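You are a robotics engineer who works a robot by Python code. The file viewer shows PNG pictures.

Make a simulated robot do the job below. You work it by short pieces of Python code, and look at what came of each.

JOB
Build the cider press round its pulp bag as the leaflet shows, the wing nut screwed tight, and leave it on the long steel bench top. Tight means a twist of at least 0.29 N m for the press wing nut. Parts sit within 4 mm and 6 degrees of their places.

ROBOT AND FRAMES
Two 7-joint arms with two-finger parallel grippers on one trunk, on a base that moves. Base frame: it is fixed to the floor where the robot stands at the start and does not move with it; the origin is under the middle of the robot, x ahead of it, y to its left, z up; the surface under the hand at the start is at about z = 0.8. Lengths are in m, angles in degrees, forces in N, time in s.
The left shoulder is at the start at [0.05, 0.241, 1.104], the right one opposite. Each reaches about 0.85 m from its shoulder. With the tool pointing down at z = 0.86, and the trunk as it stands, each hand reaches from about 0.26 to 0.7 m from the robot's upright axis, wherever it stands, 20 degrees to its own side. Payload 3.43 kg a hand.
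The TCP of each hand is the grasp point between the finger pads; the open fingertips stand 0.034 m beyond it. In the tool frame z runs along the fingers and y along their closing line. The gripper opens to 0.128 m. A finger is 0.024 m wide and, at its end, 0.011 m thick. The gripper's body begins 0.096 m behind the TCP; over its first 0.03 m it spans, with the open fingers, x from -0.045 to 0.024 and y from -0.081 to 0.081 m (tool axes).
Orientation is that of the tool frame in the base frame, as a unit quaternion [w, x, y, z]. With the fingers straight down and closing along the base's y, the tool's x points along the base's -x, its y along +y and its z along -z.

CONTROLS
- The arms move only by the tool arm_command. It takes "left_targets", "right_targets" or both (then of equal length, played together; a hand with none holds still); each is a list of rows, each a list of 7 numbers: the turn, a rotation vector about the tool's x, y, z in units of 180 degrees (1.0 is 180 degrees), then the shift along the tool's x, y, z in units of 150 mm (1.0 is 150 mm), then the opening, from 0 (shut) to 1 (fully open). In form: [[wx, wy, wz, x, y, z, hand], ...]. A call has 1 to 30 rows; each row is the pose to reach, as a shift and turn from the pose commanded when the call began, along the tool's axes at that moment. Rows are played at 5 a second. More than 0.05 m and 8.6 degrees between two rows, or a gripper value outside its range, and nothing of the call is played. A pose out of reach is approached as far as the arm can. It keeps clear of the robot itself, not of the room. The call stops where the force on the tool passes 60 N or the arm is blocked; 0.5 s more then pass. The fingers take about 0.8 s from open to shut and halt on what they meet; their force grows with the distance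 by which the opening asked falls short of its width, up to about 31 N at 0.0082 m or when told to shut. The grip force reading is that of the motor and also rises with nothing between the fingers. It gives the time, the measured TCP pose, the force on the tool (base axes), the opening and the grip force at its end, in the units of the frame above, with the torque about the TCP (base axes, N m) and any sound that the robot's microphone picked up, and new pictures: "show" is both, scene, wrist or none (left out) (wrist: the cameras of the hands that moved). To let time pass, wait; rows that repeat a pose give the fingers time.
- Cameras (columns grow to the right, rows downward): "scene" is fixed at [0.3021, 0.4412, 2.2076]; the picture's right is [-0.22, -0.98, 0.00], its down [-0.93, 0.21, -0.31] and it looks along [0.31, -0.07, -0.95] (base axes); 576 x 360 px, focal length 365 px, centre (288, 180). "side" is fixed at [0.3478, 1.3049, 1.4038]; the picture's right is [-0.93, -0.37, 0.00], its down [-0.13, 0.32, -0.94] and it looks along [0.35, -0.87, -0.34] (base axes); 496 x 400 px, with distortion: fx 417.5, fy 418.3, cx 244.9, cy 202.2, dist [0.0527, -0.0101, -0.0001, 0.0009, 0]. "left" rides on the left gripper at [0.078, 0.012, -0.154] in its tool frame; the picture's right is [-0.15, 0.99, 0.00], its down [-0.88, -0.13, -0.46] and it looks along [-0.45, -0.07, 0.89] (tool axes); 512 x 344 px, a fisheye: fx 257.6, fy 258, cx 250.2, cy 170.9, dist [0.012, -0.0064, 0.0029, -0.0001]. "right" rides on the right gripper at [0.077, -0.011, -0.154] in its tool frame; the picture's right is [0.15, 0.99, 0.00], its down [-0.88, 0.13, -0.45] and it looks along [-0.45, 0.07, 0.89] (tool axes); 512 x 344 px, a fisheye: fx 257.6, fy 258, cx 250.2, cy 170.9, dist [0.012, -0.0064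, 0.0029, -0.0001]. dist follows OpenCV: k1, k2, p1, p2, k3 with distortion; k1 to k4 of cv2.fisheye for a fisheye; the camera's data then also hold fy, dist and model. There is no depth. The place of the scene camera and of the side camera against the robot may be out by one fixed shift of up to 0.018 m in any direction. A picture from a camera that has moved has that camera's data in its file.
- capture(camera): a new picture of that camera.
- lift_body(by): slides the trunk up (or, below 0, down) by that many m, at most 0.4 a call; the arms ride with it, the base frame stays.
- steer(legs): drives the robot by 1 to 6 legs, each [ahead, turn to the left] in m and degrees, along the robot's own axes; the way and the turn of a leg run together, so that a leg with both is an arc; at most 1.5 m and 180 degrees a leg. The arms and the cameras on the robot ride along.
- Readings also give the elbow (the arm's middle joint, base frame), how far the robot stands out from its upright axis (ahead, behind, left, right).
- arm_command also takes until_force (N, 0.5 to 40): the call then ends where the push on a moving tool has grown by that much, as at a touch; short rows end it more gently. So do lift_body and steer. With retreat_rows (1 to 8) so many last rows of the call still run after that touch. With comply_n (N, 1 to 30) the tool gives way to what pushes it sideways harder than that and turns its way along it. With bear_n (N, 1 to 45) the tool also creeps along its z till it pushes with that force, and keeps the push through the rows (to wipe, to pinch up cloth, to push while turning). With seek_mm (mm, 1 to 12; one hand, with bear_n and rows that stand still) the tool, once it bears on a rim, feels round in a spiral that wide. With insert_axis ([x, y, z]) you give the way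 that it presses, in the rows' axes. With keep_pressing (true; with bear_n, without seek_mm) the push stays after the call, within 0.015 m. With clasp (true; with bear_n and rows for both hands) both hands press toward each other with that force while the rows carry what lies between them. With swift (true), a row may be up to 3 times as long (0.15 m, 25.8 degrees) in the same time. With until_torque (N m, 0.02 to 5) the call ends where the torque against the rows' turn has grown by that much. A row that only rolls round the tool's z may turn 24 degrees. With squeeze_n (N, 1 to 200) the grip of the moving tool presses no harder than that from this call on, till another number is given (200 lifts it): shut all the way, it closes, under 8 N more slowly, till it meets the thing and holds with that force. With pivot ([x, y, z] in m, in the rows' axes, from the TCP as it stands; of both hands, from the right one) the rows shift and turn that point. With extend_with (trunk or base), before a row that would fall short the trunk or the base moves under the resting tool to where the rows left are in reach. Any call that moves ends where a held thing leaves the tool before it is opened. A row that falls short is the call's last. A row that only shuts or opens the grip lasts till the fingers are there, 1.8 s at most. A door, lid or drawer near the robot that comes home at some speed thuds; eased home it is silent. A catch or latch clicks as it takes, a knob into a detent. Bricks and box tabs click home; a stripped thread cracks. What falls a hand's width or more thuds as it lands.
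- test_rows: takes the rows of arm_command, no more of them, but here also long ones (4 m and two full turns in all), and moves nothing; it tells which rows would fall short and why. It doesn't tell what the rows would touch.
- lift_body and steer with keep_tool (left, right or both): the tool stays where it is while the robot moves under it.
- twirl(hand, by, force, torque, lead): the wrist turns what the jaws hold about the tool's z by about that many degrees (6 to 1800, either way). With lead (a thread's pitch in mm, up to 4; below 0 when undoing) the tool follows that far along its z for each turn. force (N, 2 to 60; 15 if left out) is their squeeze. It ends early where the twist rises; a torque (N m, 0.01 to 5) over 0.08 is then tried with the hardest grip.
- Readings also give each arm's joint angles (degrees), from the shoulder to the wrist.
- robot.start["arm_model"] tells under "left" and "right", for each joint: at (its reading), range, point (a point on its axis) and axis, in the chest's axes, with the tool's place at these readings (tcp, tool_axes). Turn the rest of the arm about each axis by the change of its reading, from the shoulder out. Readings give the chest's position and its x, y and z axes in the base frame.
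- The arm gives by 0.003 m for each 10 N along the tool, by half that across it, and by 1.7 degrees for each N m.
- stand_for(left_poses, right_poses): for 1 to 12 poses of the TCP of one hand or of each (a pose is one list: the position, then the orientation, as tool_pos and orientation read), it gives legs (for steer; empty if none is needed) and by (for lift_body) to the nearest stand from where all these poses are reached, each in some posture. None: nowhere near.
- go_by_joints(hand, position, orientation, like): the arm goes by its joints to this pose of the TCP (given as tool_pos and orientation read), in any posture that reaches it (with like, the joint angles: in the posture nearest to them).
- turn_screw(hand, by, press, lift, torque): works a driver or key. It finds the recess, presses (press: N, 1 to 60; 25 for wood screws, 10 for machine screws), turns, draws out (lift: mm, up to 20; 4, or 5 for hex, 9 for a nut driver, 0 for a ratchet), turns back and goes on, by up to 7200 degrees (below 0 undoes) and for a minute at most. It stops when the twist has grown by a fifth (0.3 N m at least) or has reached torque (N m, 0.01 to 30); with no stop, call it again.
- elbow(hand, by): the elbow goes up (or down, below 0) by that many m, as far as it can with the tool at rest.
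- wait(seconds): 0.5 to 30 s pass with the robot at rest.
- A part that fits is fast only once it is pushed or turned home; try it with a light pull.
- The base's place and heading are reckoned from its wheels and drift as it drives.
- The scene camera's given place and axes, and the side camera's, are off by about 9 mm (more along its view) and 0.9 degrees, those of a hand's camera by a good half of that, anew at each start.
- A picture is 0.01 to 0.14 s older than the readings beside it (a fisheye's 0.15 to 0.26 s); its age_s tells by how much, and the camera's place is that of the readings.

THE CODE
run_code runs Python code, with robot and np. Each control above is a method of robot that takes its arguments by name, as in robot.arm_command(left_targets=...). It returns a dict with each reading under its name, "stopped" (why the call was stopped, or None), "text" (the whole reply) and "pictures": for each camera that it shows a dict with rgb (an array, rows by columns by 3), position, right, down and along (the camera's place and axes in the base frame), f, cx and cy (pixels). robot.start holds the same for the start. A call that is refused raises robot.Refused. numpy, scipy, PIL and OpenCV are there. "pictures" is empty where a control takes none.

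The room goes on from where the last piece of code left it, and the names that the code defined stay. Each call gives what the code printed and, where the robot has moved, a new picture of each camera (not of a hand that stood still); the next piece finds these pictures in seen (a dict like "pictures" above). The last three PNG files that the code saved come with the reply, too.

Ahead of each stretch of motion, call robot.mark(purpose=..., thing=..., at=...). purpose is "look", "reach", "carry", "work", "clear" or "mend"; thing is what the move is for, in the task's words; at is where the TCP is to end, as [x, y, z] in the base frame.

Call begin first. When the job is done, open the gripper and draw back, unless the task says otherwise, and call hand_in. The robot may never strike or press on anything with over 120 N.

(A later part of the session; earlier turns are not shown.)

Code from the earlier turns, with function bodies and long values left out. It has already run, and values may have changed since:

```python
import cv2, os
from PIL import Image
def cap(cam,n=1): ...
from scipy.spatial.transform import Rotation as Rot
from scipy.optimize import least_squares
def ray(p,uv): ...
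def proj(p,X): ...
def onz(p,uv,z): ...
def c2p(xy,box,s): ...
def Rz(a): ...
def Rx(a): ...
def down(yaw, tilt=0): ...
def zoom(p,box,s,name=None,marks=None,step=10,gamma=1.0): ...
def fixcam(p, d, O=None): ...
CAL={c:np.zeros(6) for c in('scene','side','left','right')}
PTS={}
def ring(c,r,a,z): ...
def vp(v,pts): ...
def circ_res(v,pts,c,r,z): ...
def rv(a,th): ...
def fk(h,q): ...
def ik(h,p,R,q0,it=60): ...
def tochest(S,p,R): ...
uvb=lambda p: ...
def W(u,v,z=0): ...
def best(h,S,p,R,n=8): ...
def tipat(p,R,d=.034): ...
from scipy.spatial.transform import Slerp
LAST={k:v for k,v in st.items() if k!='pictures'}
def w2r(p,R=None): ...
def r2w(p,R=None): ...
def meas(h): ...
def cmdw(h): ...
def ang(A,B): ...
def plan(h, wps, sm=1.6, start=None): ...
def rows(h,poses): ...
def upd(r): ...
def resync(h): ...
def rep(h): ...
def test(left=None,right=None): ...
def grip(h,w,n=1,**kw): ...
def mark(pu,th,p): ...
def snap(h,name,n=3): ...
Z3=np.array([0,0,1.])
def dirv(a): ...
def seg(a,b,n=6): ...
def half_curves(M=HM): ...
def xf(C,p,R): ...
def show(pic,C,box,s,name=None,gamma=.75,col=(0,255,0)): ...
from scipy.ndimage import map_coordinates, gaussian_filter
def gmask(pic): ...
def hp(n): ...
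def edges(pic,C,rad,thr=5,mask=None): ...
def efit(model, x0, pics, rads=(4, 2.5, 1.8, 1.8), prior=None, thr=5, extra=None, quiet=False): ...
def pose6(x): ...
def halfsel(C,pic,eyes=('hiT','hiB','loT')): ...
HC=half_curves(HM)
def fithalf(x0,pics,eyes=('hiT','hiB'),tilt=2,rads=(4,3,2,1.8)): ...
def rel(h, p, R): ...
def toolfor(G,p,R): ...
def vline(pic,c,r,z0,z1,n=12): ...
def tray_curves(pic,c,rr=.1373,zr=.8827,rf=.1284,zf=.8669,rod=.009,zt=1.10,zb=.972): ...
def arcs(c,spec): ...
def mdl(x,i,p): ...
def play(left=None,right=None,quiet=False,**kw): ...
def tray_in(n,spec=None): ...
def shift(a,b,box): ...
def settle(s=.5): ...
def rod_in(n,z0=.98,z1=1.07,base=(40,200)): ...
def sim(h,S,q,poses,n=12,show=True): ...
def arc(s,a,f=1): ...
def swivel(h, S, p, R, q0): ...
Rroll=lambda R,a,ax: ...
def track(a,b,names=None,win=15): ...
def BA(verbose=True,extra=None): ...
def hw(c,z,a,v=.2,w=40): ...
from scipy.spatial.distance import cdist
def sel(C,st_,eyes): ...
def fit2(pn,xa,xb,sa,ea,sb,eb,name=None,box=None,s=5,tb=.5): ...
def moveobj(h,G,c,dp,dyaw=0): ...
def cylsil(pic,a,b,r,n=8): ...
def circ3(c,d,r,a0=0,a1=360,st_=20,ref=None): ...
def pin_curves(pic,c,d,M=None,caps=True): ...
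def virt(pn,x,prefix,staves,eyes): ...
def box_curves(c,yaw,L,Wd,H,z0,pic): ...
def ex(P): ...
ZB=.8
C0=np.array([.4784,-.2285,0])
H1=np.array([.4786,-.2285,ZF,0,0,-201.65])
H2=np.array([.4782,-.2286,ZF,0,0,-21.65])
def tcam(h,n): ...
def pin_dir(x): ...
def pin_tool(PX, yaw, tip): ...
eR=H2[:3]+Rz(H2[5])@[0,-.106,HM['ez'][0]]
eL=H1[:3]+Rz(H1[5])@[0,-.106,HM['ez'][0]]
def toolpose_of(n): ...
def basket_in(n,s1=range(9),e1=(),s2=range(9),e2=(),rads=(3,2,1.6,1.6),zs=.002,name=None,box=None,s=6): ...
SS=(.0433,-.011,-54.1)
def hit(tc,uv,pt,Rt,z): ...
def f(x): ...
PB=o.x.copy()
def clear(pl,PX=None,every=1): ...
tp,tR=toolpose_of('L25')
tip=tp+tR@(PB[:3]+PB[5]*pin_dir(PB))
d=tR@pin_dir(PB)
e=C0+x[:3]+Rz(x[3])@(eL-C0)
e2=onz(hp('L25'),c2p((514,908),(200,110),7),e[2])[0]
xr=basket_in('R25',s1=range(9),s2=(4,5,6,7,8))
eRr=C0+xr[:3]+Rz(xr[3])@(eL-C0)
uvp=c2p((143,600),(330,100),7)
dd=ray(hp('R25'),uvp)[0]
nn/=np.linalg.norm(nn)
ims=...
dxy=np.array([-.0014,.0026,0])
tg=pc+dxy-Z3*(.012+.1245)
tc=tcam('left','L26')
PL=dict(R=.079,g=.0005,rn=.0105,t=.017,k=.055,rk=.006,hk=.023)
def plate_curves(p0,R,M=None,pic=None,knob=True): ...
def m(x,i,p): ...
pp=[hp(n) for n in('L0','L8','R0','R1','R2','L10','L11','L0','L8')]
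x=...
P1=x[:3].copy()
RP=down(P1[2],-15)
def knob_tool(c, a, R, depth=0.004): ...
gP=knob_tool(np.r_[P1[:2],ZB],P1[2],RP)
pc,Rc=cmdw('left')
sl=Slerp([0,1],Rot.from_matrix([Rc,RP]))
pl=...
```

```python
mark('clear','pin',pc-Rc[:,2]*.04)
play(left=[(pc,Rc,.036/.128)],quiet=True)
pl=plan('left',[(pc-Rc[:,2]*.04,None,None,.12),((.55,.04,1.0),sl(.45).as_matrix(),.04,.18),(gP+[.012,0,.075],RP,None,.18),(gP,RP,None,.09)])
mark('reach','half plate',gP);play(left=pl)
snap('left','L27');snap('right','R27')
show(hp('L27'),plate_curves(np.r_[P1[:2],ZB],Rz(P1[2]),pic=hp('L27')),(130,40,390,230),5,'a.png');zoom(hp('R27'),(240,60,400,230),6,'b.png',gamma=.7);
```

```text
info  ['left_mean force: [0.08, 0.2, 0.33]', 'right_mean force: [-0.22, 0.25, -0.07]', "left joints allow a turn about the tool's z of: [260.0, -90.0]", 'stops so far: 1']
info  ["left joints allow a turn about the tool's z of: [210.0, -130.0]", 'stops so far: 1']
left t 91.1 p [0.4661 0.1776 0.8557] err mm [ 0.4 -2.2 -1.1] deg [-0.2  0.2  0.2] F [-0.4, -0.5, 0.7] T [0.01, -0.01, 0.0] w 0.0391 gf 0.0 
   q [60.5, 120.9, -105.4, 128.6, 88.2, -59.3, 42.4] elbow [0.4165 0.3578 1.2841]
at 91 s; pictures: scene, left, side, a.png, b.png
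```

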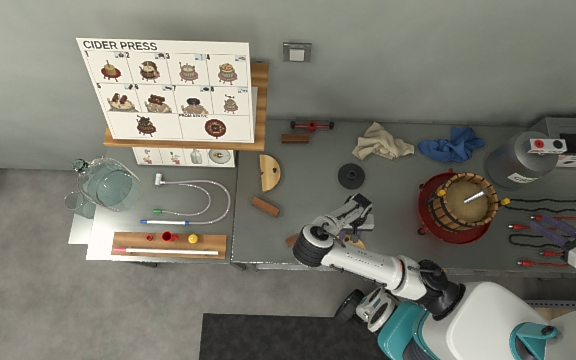

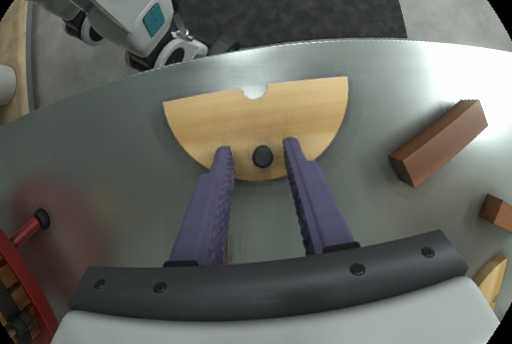

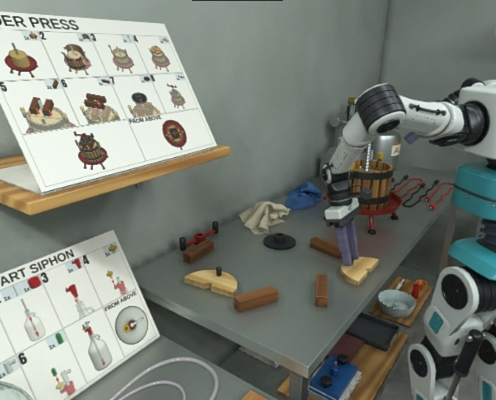

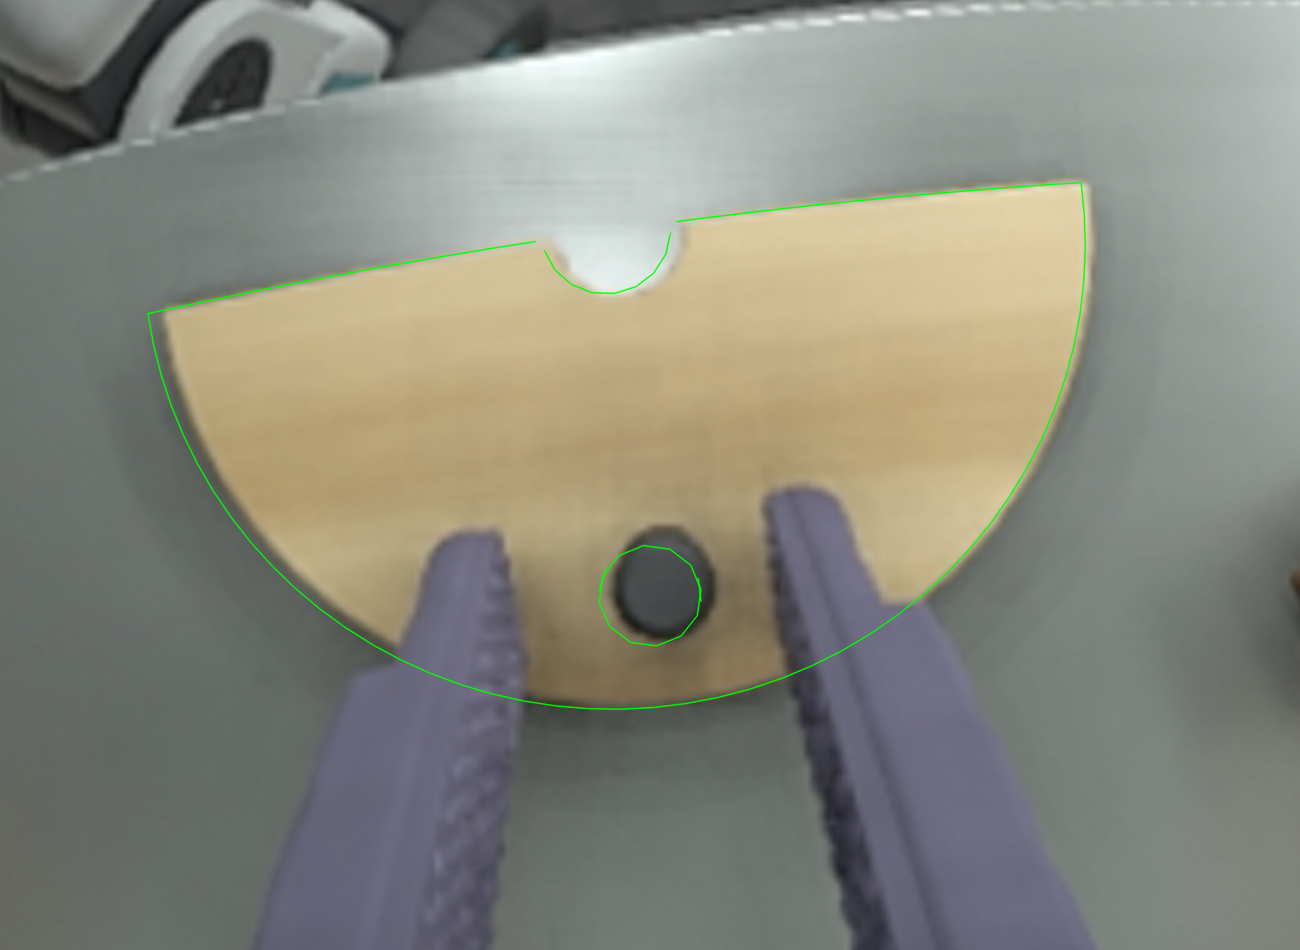

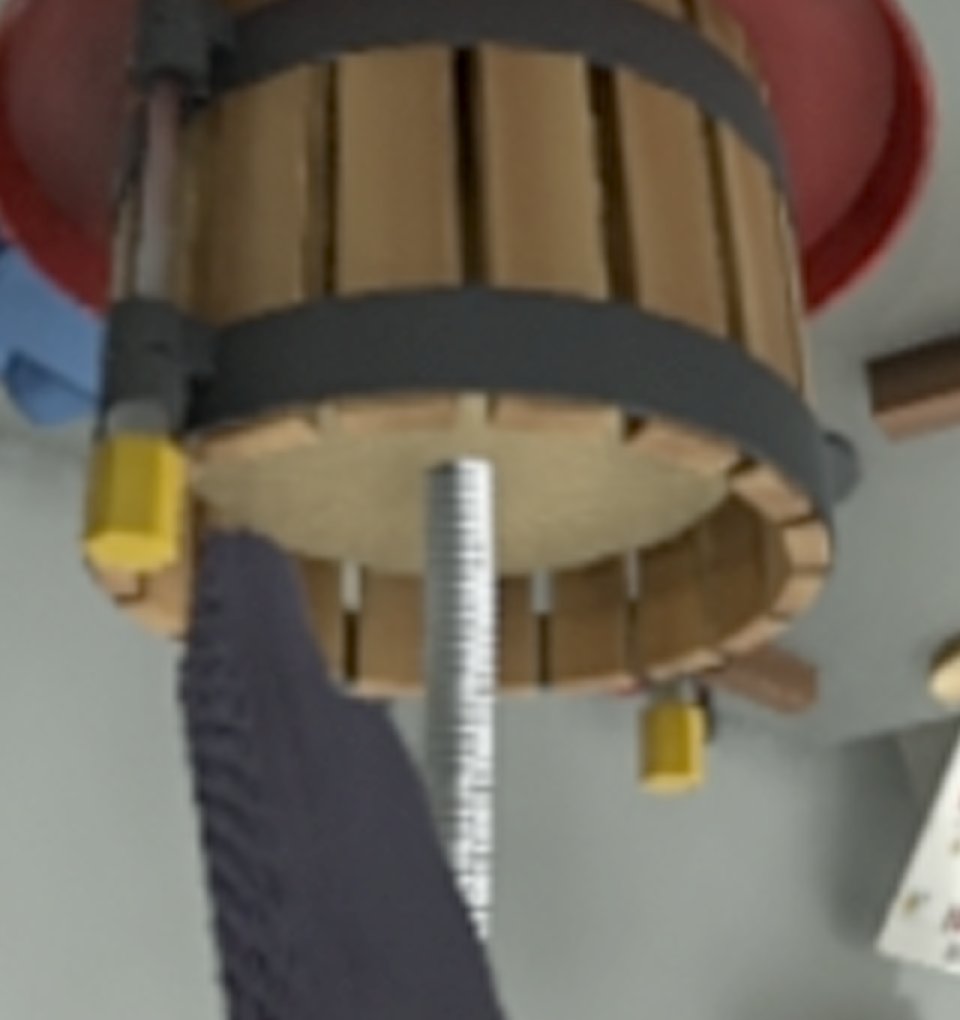

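```python
pc,Rc=cmdw('left');t2=pc+Rc[:,1]*.002
mark('reach','half plate',t2)
play(left=[(t2,Rc,.03/.128),(t2,Rc,0)])
snap('left','L28')
def fitplate(n,x0,tilt=1.5,zs=.002,rads=(4,3,2,1.6)):
    return efit(lambda x,i,p:plate_curves(*pose6(x),pic=None),x0,[hp(n)],rads=rads,prior=[.004,.004,zs,tilt,tilt,3])
def inhand(n,p,R):
    tp,tR=toolpose_of(n);return tR.T@(p-tp),tR.T@R
xp=fitplate('L28',np.r_[P1[:2],ZB,0,0,P1[2]],tilt=.2)
show(hp('L28'),plate_curves(*pose6(xp)),(130,40,390,230),5,'a.png');
G=inhand('L28',*pose6(xp));print(G[0])
SPb=-21.65
pl=plan('left',[hw(xp[:2]+[.01,0],.87,xp[5],.14),hw((.50,.07),1.04,-17),hw((.535,-.12),1.065,-20),hw(C0+.035*dirv(SPb),1.06,SPb),hw(C0+.008*dirv(SPb),1.025,SPb,.08)])
PP=np.vstack([X for n,X in plate_curves(np.zeros(3),np.eye(3),knob=False)]);pins=np.array([eL[:2],eR[:2]])
for p,R,g in pl:
    c=p+R@G[0];X=PP@(R@G[1]).T+c;print('z %.3f rod %.3f pins %.3f'%(c[2],np.linalg.norm(X[:,:2]-C0[:2],axis=1).min(),cdist(X[:,:2],pins).min()),end=' | ')
test(left=pl);
```

```text
info  ["left joints allow a turn about the tool's z of: [210.0, -130.0]", 'stops so far: 1']
left t 91.8 p [0.465  0.1789 0.8575] err mm [-1.2 -2.9  0.7] deg [-0.2  0.2  0.2] F [0.0, 0.3, 0.2] T [0.07, 0.05, -0.01] w 0.0148 gf 31.0 
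   q [60.5, 121.4, -105.3, 128.6, 88.5, -59.3, 41.9] elbow [0.4143 0.3598 1.2845]
edges [80] rms 0.36 x [  0.4065   0.1953   0.7993  -0.0198   0.0149 -15.2761] sig [0.0001 0.0001 0.0003 0.1836 0.1868 0.0951]
[0.0457 0.0005 0.0709]
z 0.809 rod 0.355 pins 0.268 | z 0.833 rod 0.353 pins 0.266 | z 0.860 rod 0.350 pins 0.262 | z 0.889 rod 0.335 pins 0.247 | z 0.918 rod 0.313 pins 0.222 | z 0.947 rod 0.290 pins 0.198 | z 0.977 rod 0.268 pins 0.174 | z 1.006 rod 0.246 pins 0.150 | z 1.032 rod 0.223 pins 0.125 | z 1.044 rod 0.190 pins 0.091 | z 1.049 rod 0.154 pins 0.053 | z 1.054 rod 0.118 pins 0.015 | z 1.059 rod 0.083 pins 0.010 | z 1.063 rod 0.050 pins 0.008 | z 1.064 rod 0.024 pins 0.018 | z 1.062 rod 0.026 pins 0.025 | z 1.060 rod 0.031 pins 0.033 | z 1.052 rod 0.031 pins 0.040 | z 1.040 rod 0.023 pins 0.034 | z 1.029 rod 0.016 pins 0.030 | z 1.025 rod 0.014 pins 0.029 | 21 rows: every row is in reach
at 92 s; pictures: scene, left, side, a.png
```

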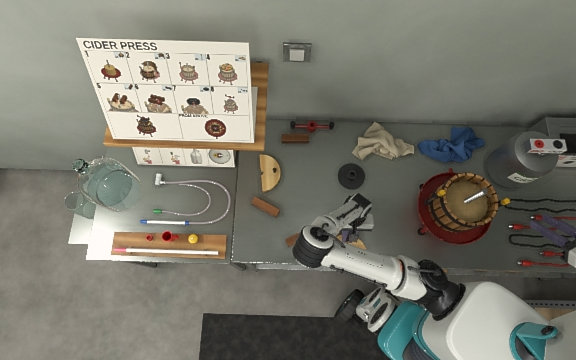

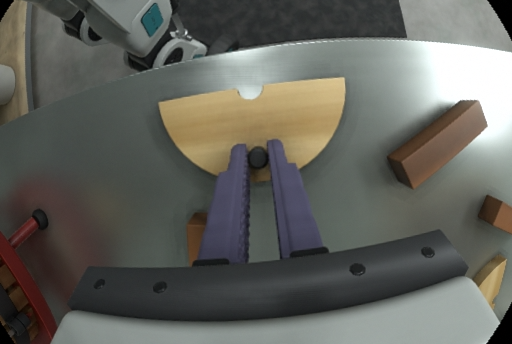

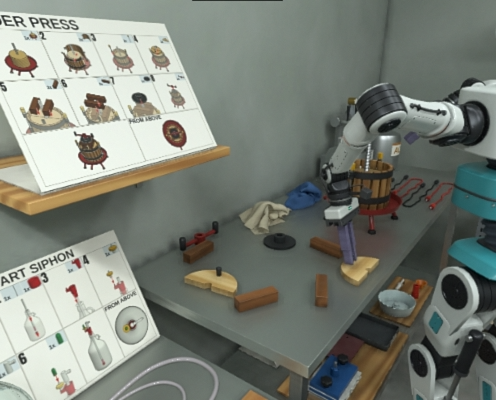

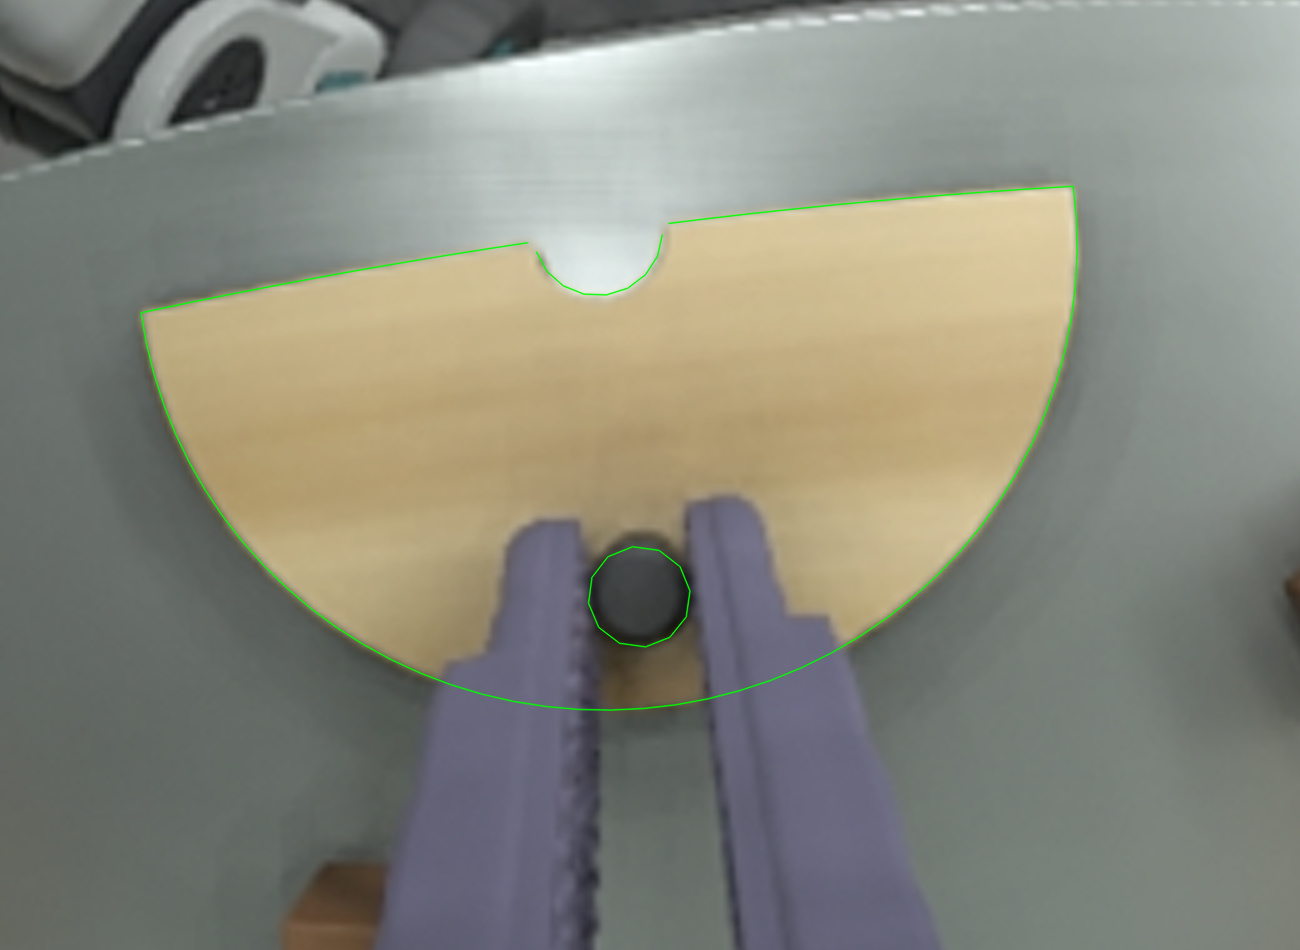

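```python
pl=plan('left',[hw(xp[:2]+[.01,0],.87,xp[5],.14),hw((.505,.07),1.045,-17),hw((.548,-.12),1.072,-20),hw(C0+.042*dirv(SPb),1.06,SPb),hw(C0+.007*dirv(SPb),1.022,SPb,.08)])
mark('carry','half plate',pl[-1][0]);play(left=pl);settle();snap('left','L29');snap('right','R29')
tp,tR=toolpose_of('L29');c=tp+tR@G[0];Rr=tR@G[1]
xp=fitplate('L29',np.r_[c,0,0,SPb],tilt=2,zs=.002);print('expected',c)
xb=basket_in('L29',s1=range(9),s2=(0,1,7,8))
def report_plate(xp,xb,a):
    d=xp[:3]-(C0+xb[:3]);print('plate-basket: out %.1f side %.1f z %.4f yaw %.1f tilt'%(1e3*d@dirv(a),1e3*d@dirv(a+90),d[2],xp[5]-a-xb[3]),xp[3:5].round(1));return d
report_plate(xp,xb,SPb)
show(hp('L29'),plate_curves(*pose6(xp))+xf(xf(HC,H1[:3]-C0,Rz(H1[5]))+xf(HC,H2[:3]-C0,Rz(H2[5])),C0+xb[:3],Rz(xb[3])),(110,0,400,230),5,'a.png');
```

```text
info  ["left joints allow a turn about the tool's z of: [230.0, -110.0]", 'stops so far: 1']
left t 97.8 p [ 0.5442 -0.2549  1.0793] err mm [ 1.1 -0.9  0.8] deg [-0.2  0.2  0.1] F [-0.1, 0.7, -1.8] T [-0.02, 0.0, 0.02] w 0.0148 gf 30.5 
   q [-55.6, 143.9, 47.7, 75.9, 135.1, -86.8, 57.6] elbow [0.5383 0.0166 1.3539]
edges [80] rms 0.58 x [  0.4879  -0.2321   1.0213  -1.9037  -3.2875 -21.5022] sig [0.0001 0.0001 0.0003 0.3141 0.4068 0.1009]
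expected [ 0.4869 -0.232   1.0231]
edges [176] rms 0.63 x [ 0.003   0.0001 -0.0001  0.7633] sig [0.0001 0.0001 0.0002 0.0576]
plate-basket: out 7.4 side -1.1 z 1.0214 yaw -0.6 tilt [-1.9 -3.3]
at 98 s; pictures: scene, left, side, a.png
```

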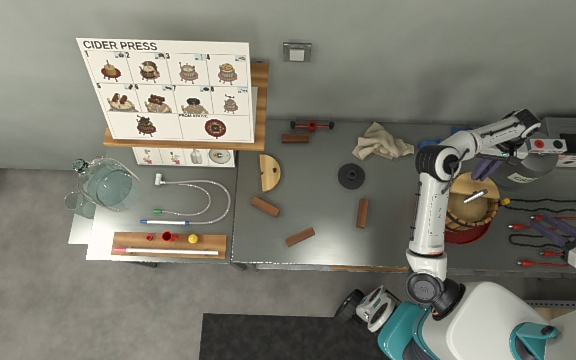

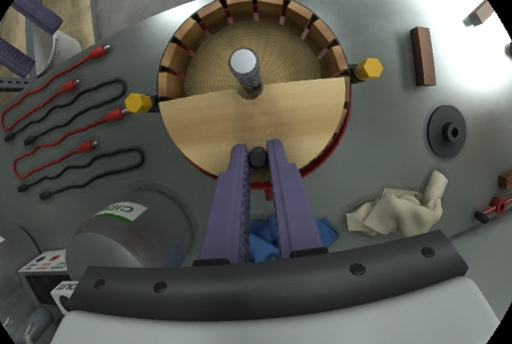

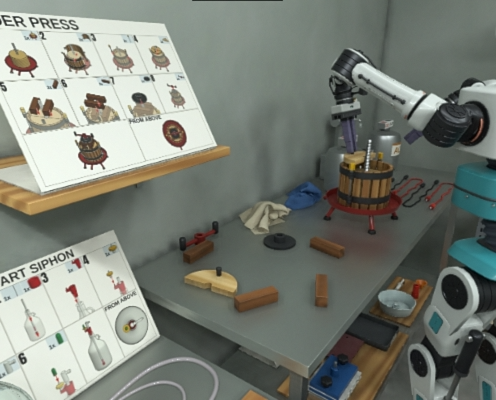

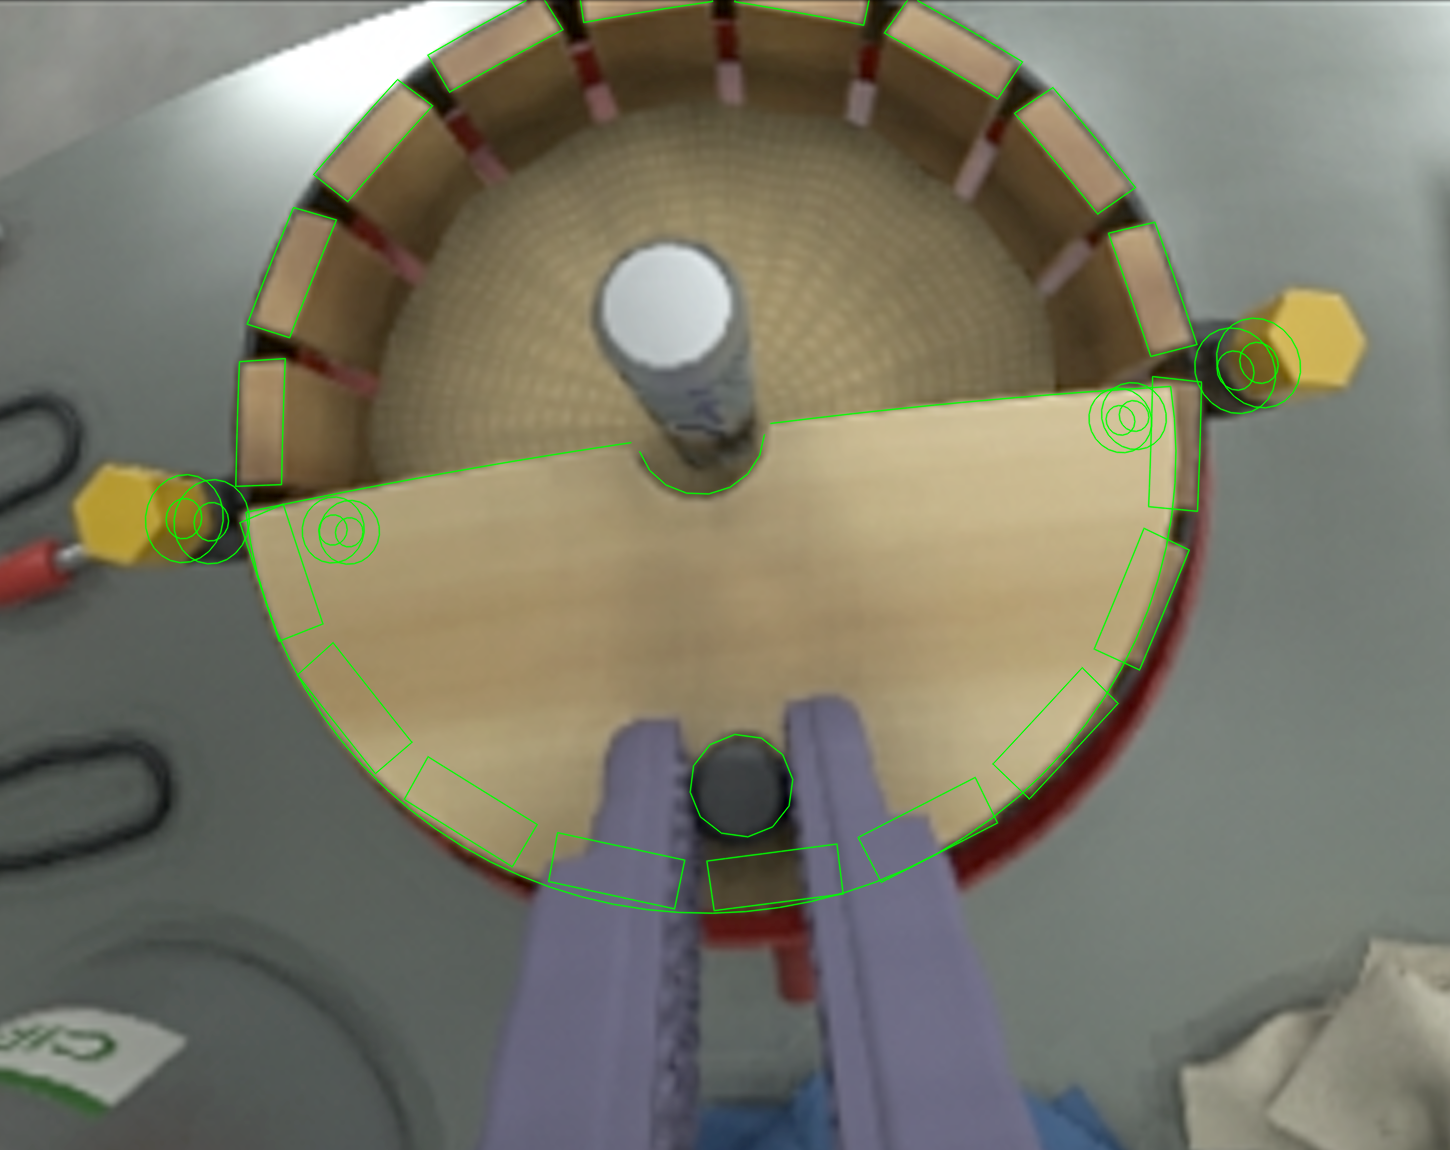

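```python
def rodtop_in(n,x0=None,z=1.1036,r=.0066):
    x=efit(lambda x,i,p:[('t',ring(x[:2],x[2],np.arange(0,361,15),z))],np.r_[C0[:2] if x0 is None else x0,r],[hp(n)],rads=(3,2,1.5),prior=[.004,.004,.001]);return x
q=onz(hp('L29'),c2p((667,305),(110,0),5),1.1036)[0];xr=rodtop_in('L29',q[:2]);print('rod-basket',(xr[:2]-C0[:2]-xb[:2])*1e3)
cen=np.r_[(xr[:2]+C0[:2]+xb[:2])/2,0]
d=xp[:3]-cen;d[2]=0
dp=-d+.001*dirv(SPb)
pc,Rc=cmdw('left');t1,R1=moveobj('left',G,pc+Rc@G[0],dp,.3)
ZBAG=.9775;dz=ZBAG-xp[2];print(dp*1e3,dz)
mark('carry','half plate',t1+Z3*dz)
play(left=plan('left',[(t1-Z3*.005,R1,None,.04),(t1+Z3*(dz+.008),None,None,.06)]),quiet=True)
r=play(left=plan('left',[(t1+Z3*(dz-.012),None,None,.015)],sm=.5),until_force=3)
print('below plan',(meas('left')[0]-t1-Z3*dz)*1e3)
settle();snap('left','L30')
tp,tR=toolpose_of('L30');xp2=fitplate('L30',np.r_[tp+tR@G[0],0,0,SPb],tilt=2);xb=basket_in('L30',s1=(0,1,7,8),s2=(0,1,2,3,5,6,7,8));report_plate(xp2,xb,SPb)
show(hp('L30'),plate_curves(*pose6(xp2)),(110,0,400,230),5,'a.png');
```

```text
edges [24] rms 0.16 x [ 0.4809 -0.2282  0.0071] sig [0.0001 0.0001 0.0001]
rod-basket [-0.4378  0.2246]
[-5.7854  3.5048  0.    ] -0.04377918562383054
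info  ["left joints allow a turn about the tool's z of: [230.0, -110.0]", 'stops so far: 1']
STOP stopped in row 5 (left hand): the force on the tool changed by as much as was asked; the commanded pose now lies on the row's line, as far along as the tool got ["left joints allow a turn about the tool's z of: [230.0, -110.0]", 'stops so far: 1']
left t 101.5 p [ 0.5388 -0.2518  1.0364] err mm [ 1.3 -1.6 -0.1] deg [-0.1  0.2  0.3] F [0.2, -0.4, 0.4] T [0.02, -0.05, -0.01] w 0.0148 gf 30.7 
   q [-58.6, 142.8, 46.1, 79.6, 133.3, -80.9, 58.7] elbow [0.5423 0.0131 1.3404]
below plan [ 1.3078 -1.614   1.6751]
edges [80] rms 0.56 x [  0.4812  -0.2293   0.9788  -1.6481  -2.6878 -20.9471] sig [0.0001 0.0001 0.0003 0.3294 0.4477 0.0967]
edges [212] rms 0.63 x [ 0.0015  0.0002 -0.0006  0.8431] sig [0.0001 0.0001 0.0001 0.0386]
plate-basket: out 1.6 side -0.5 z 0.9794 yaw -0.1 tilt [-1.6 -2.7]
at 102 s; pictures: scene, left, side, a.png
```

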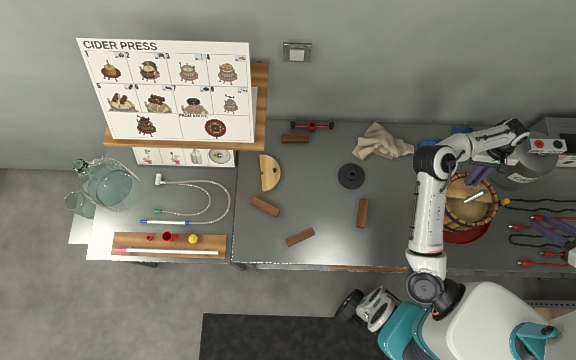

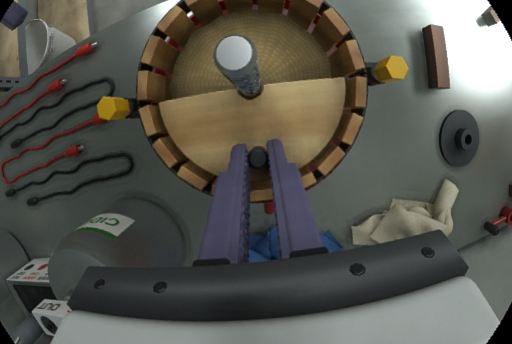

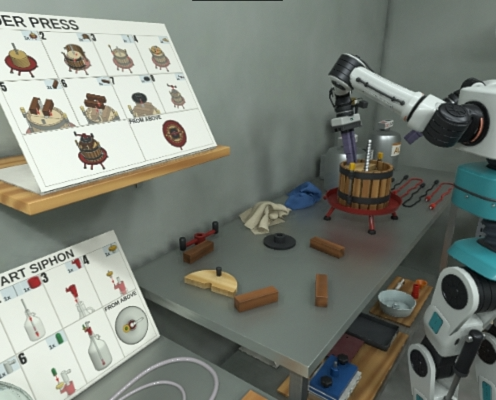

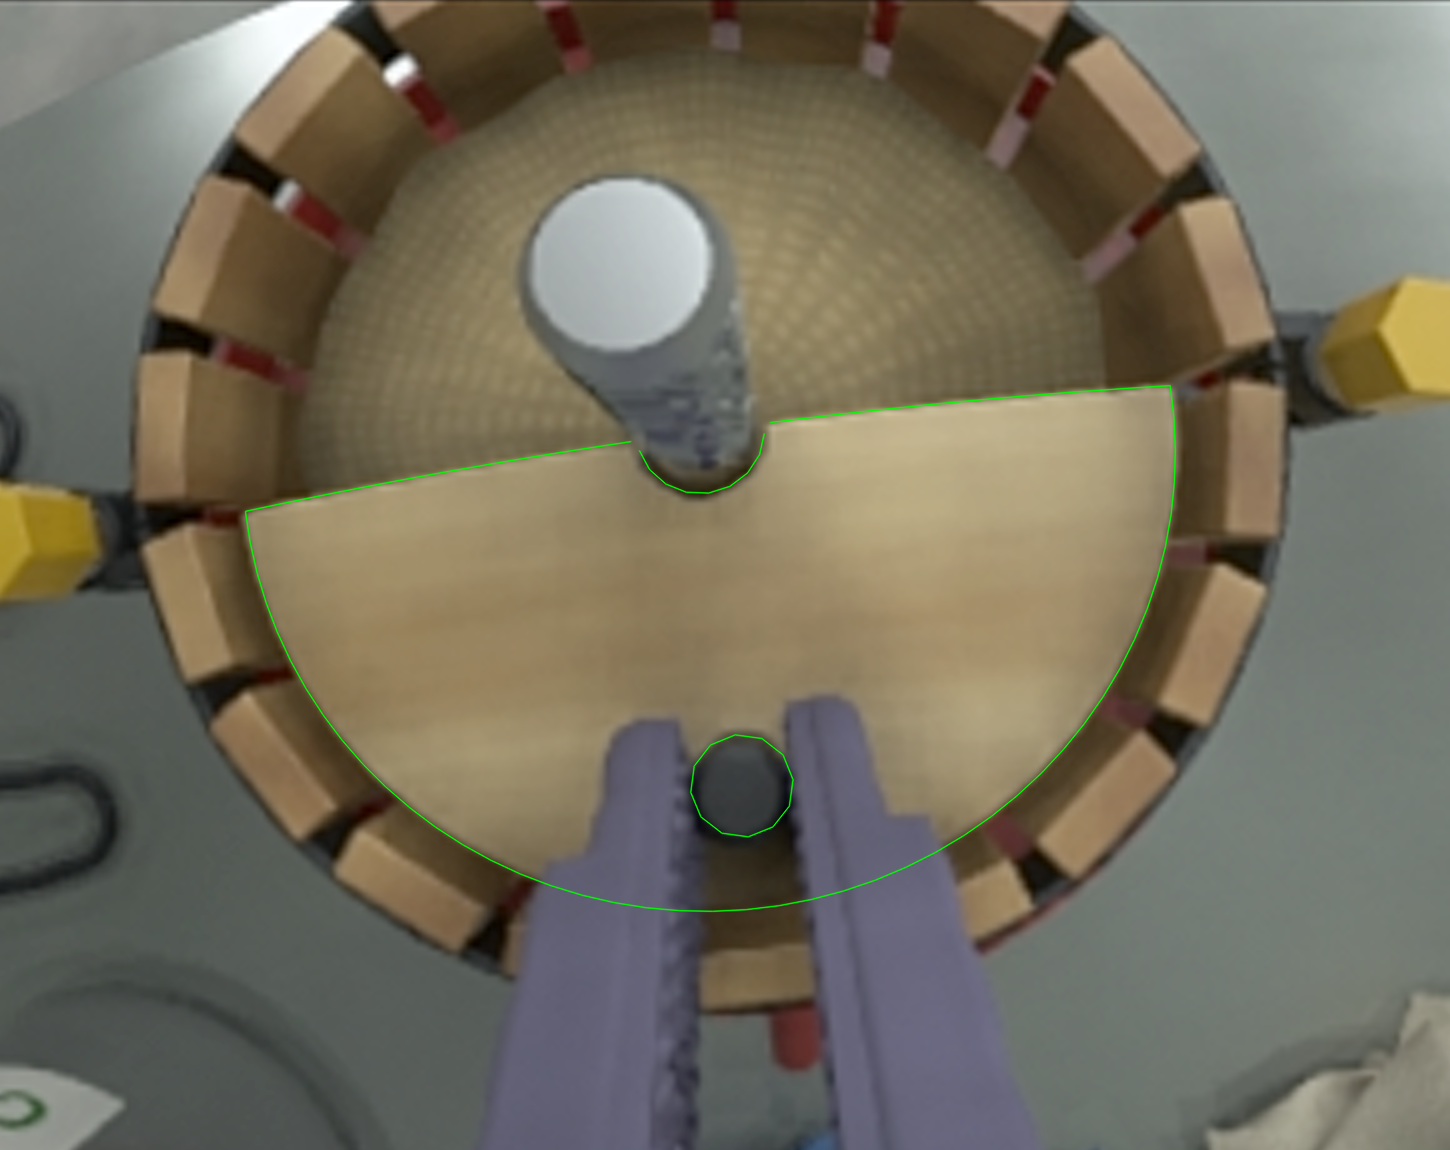

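```python
sdL=cap('side',24);scL=cap('scene',24)
sdLc=fixcam(sdL,CAL['side']);scLc=fixcam(scL,CAL['scene'])
BL,BR,TR=PTS['lf_BL'],PTS['lf_BR'],PTS['lf_TR'];ex_=(BR-BL)/np.linalg.norm(BR-BL);ey_=(TR-BR);ey_-=ex_*(ey_@ex_);ey_/=np.linalg.norm(ey_)
def paper(xy): xy=np.atleast_2d(xy);return BL+xy[:,:1]*1e-3*ex_+xy[:,1:]*1e-3*ey_
def rect(p,box,s):
    x0,y0,x1,y1=box;u,v=np.meshgrid(np.arange(x0,x1,1/s),np.arange(y1,y0,-1/s))
    m=proj(p,paper(np.c_[u.ravel(),v.ravel()])).reshape(*u.shape,2).astype(np.float32);return cv2.remap(p['rgb'],m[...,0],m[...,1],cv2.INTER_CUBIC)
Image.fromarray(np.vstack([rect(sdLc,(5,90,215,165),7),rect(scLc,(5,90,215,165),7)])).save('a.png')
Image.fromarray(np.vstack([np.hstack([rect(p,(70,5,150,90),7),rect(p,(270,5,350,90),7)]) for p in(sdLc,scLc)])).save('b.png')
Image.fromarray(np.vstack([rect(sdLc,(205,90,415,165),7),rect(scLc,(205,90,415,165),7)])).save('c.png')
print(np.diff(proj(sdLc,paper([[60,130],[61,130],[61,131]])),axis=0),np.diff(proj(sdLc,paper([[160,130],[161,130],[161,131]])),axis=0))
```

```text
[[ 0.5891 -0.062 ]
 [-0.2599 -0.5649]] [[ 0.4729 -0.051 ]
 [-0.2291 -0.5074]]
at 102 s; pictures: a.png, b.png, c.png
```

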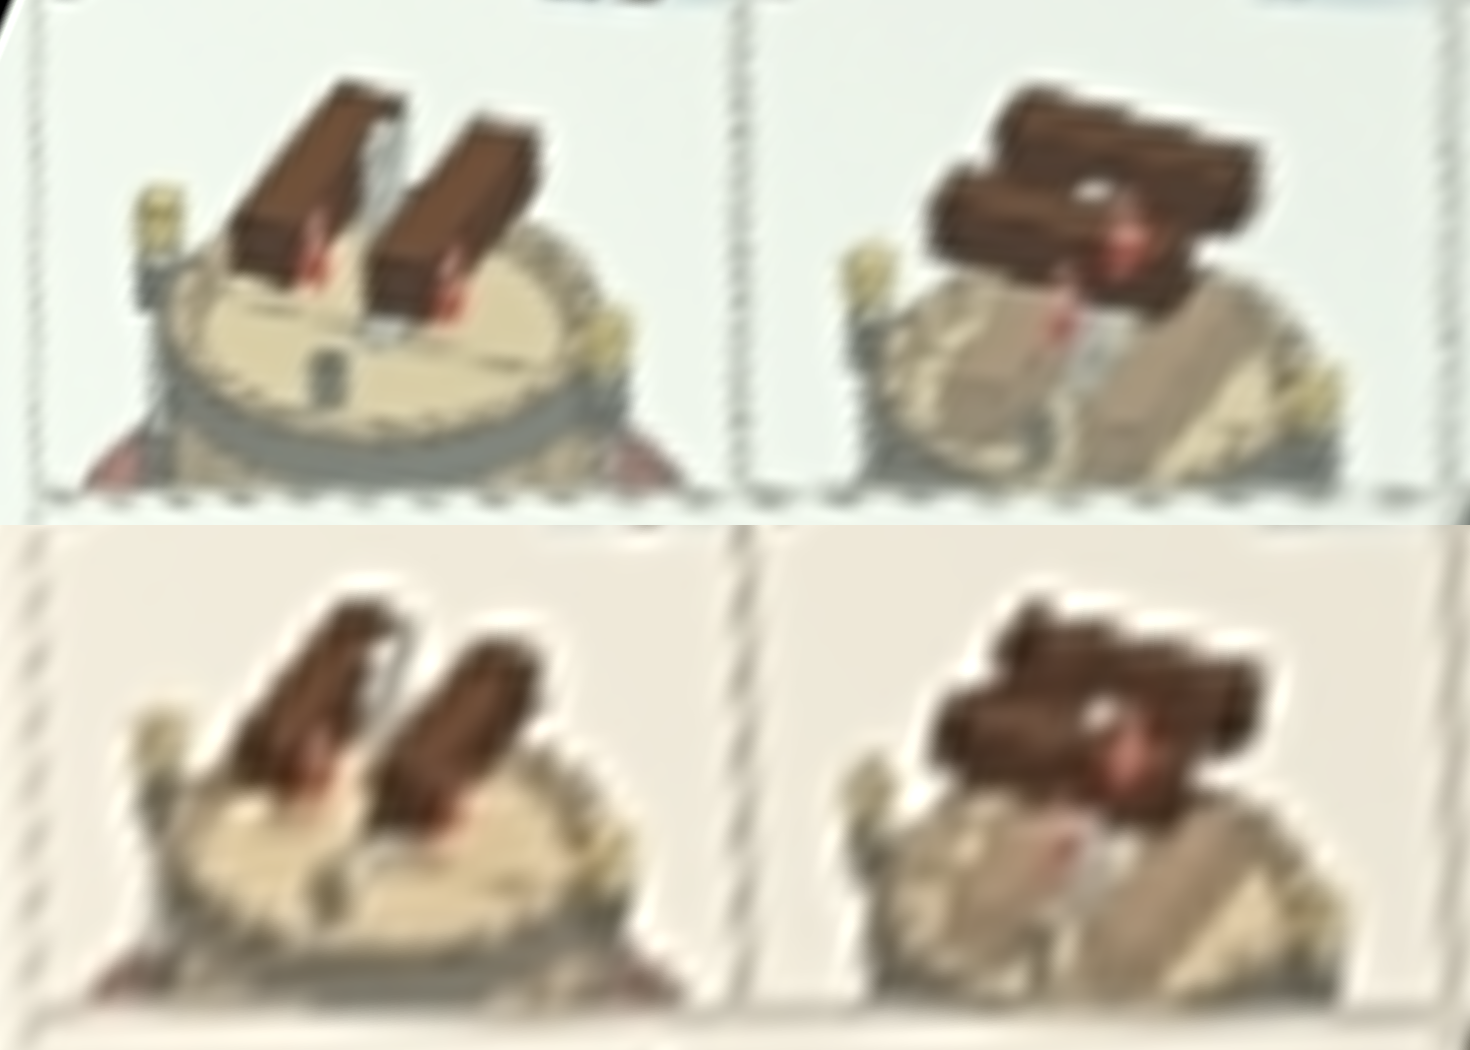

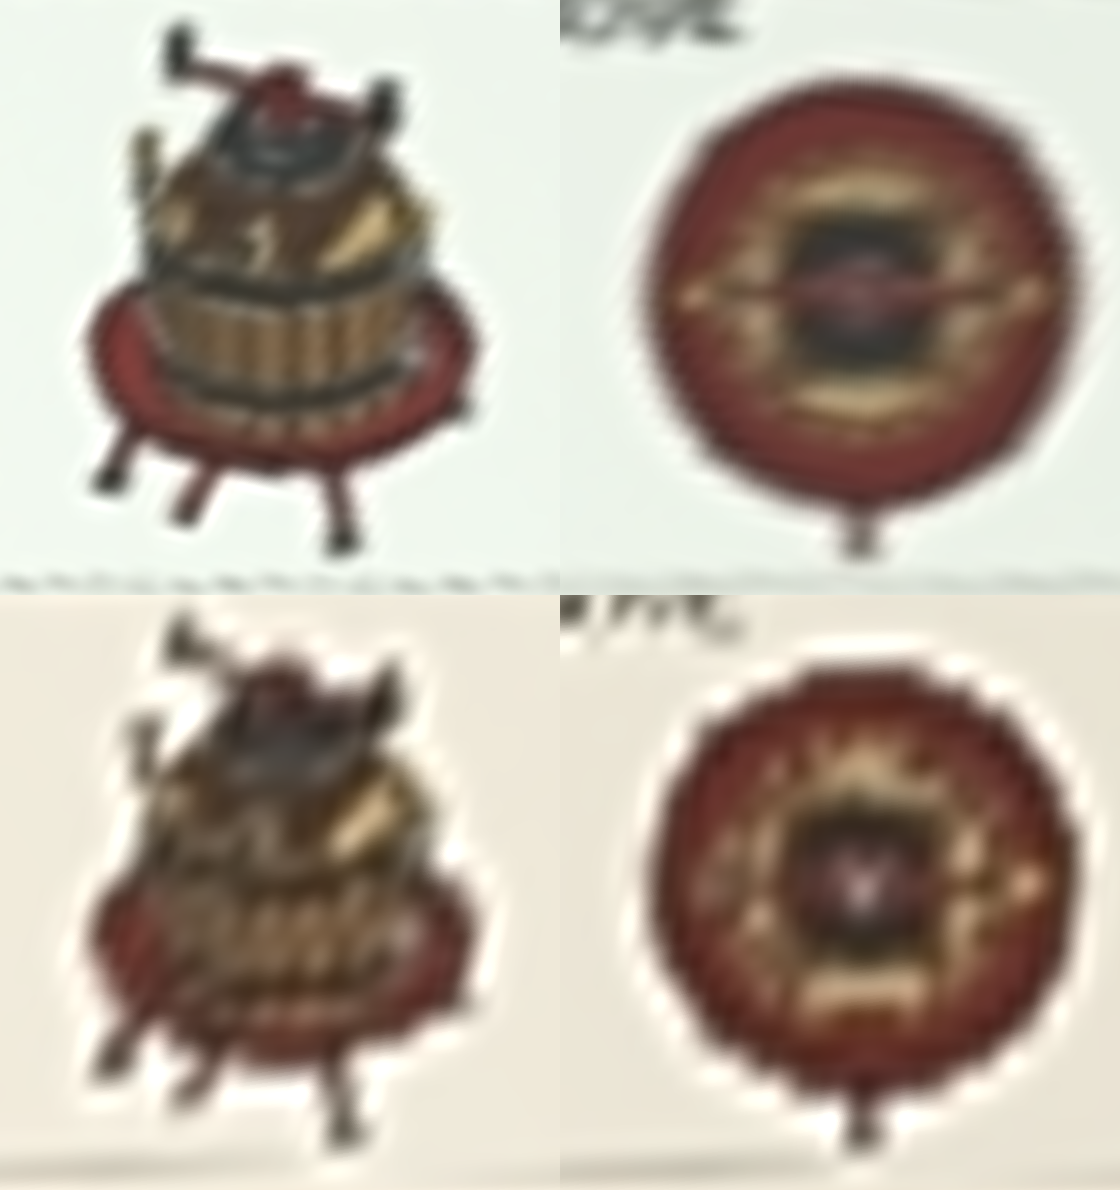

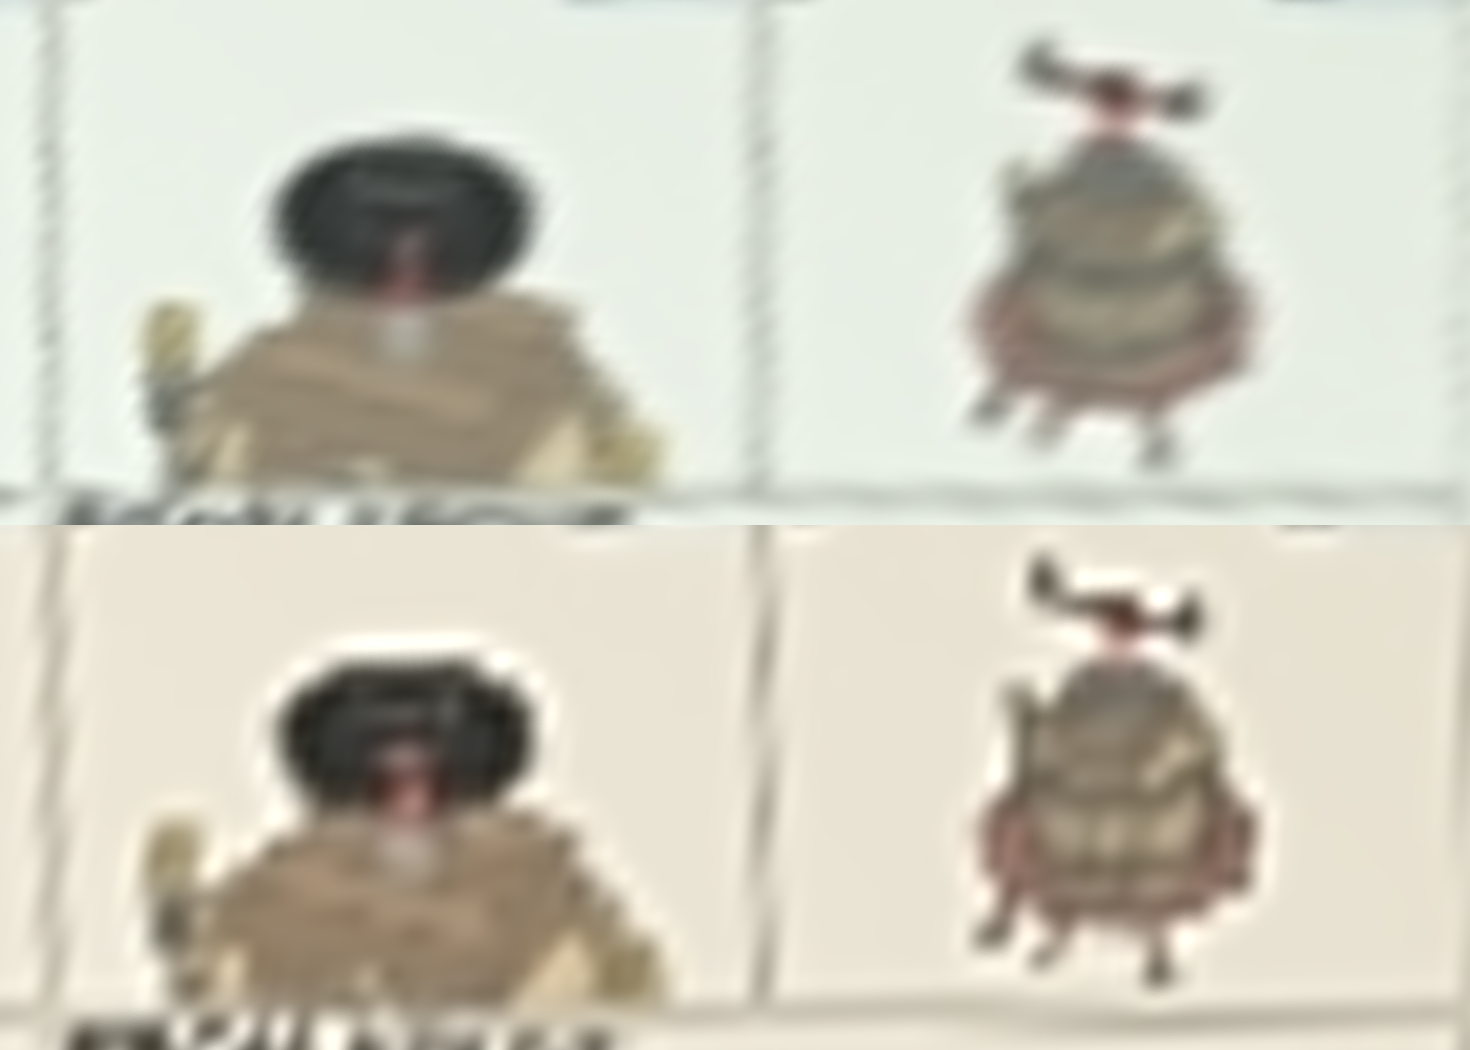

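```python
from scipy.spatial import ConvexHull
def drw(X,az,el,s,o):
    a,e=np.radians(az),np.radians(el);r=np.array([np.cos(a),np.sin(a),0]);f=np.array([-np.sin(a),np.cos(a),0]);u=f*np.sin(e)+Z3*np.cos(e)
    return np.c_[X@r,X@u]*s+o
def blk(c,L,Wd,H,alongy):
    d=np.array([Wd,L,H]) if alongy else np.array([L,Wd,H])
    return np.array([c+d*np.array([i,j,k])/2 for i in(-1,1) for j in(-1,1) for k in(-1,1)])
def render(x,panel,pic,box,ss=4):
    az,el,s,grow=x[:4];o=x[4:6];d=x[6];L=x[7]
    im=np.zeros(((box[3]-box[1])*ss,(box[2]-box[0])*ss),np.float32)
    uu,vv=np.meshgrid((np.arange(im.shape[1])+.5)/ss-.5+box[0],(np.arange(im.shape[0])+.5)/ss-.5+box[1])
    for sg in(-1,1):
        c=np.array([sg*d,0,0]) if panel==5 else np.array([0,sg*d,0])
        Pp=drw(blk(c,L+grow,.029+grow,.029+grow,panel==5),az,el,s,o);q=proj(pic,paper(Pp));eq=ConvexHull(q).equations
        sd_=np.max(eq[:,0,None,None]*uu+eq[:,1,None,None]*vv+eq[:,2,None,None],axis=0);im=np.maximum(im,np.clip(.5-sd_*ss,0,1))
    return gaussian_filter(im,.55*ss).reshape(im.shape[0]//ss,ss,-1,ss).mean((1,3))
for nm,pic in(('side',sdLc),('scene',scLc)):
  for panel,o in((5,(60,136.5)),(6,(161,136.5))):
    c=proj(pic,paper([o]))[0].astype(int);box=(c[0]-20,c[1]-15,c[0]+20,c[1]+15);a=pic['rgb'][box[1]:box[3],box[0]:box[2]].astype(float)
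    dark=np.clip((135-a[...,1])/(135-85),0,1)*np.clip((a[...,0]-a[...,1]+2)/6,0,1)
    f=lambda x:np.r_[(render(x,panel,pic,box)-dark).ravel()/(1+0*dark.ravel())/.15,(x[0]-26.5)/.7,(x[1]-35)/1.5,(x[2]-334)/3,(x[7]-.112)/.001]
    r=least_squares(f,[26.5,35,334,0,o[0],o[1],.033,.112],x_scale=[1,1,3,.001,.3,.3,.001,.001],loss='soft_l1',diff_step=None,max_nfev=40)
    print(nm,panel,r.x)
```

```text
side 5 [ 24.5804  35.1504 333.1357  -0.0014  59.4516 135.5707   0.0321   0.1116]
side 6 [ 25.3116  36.9401 331.6973  -0.001  161.3067 135.5955   0.0314   0.1106]
scene 5 [ 25.4981  35.4221 334.283   -0.0029  59.5302 136.4809   0.033    0.1121]
scene 6 [ 25.6027  35.174  333.1099  -0.001  161.6838 136.4497   0.0324   0.1116]
at 102 s; pictures: none, as the robot has not moved
```

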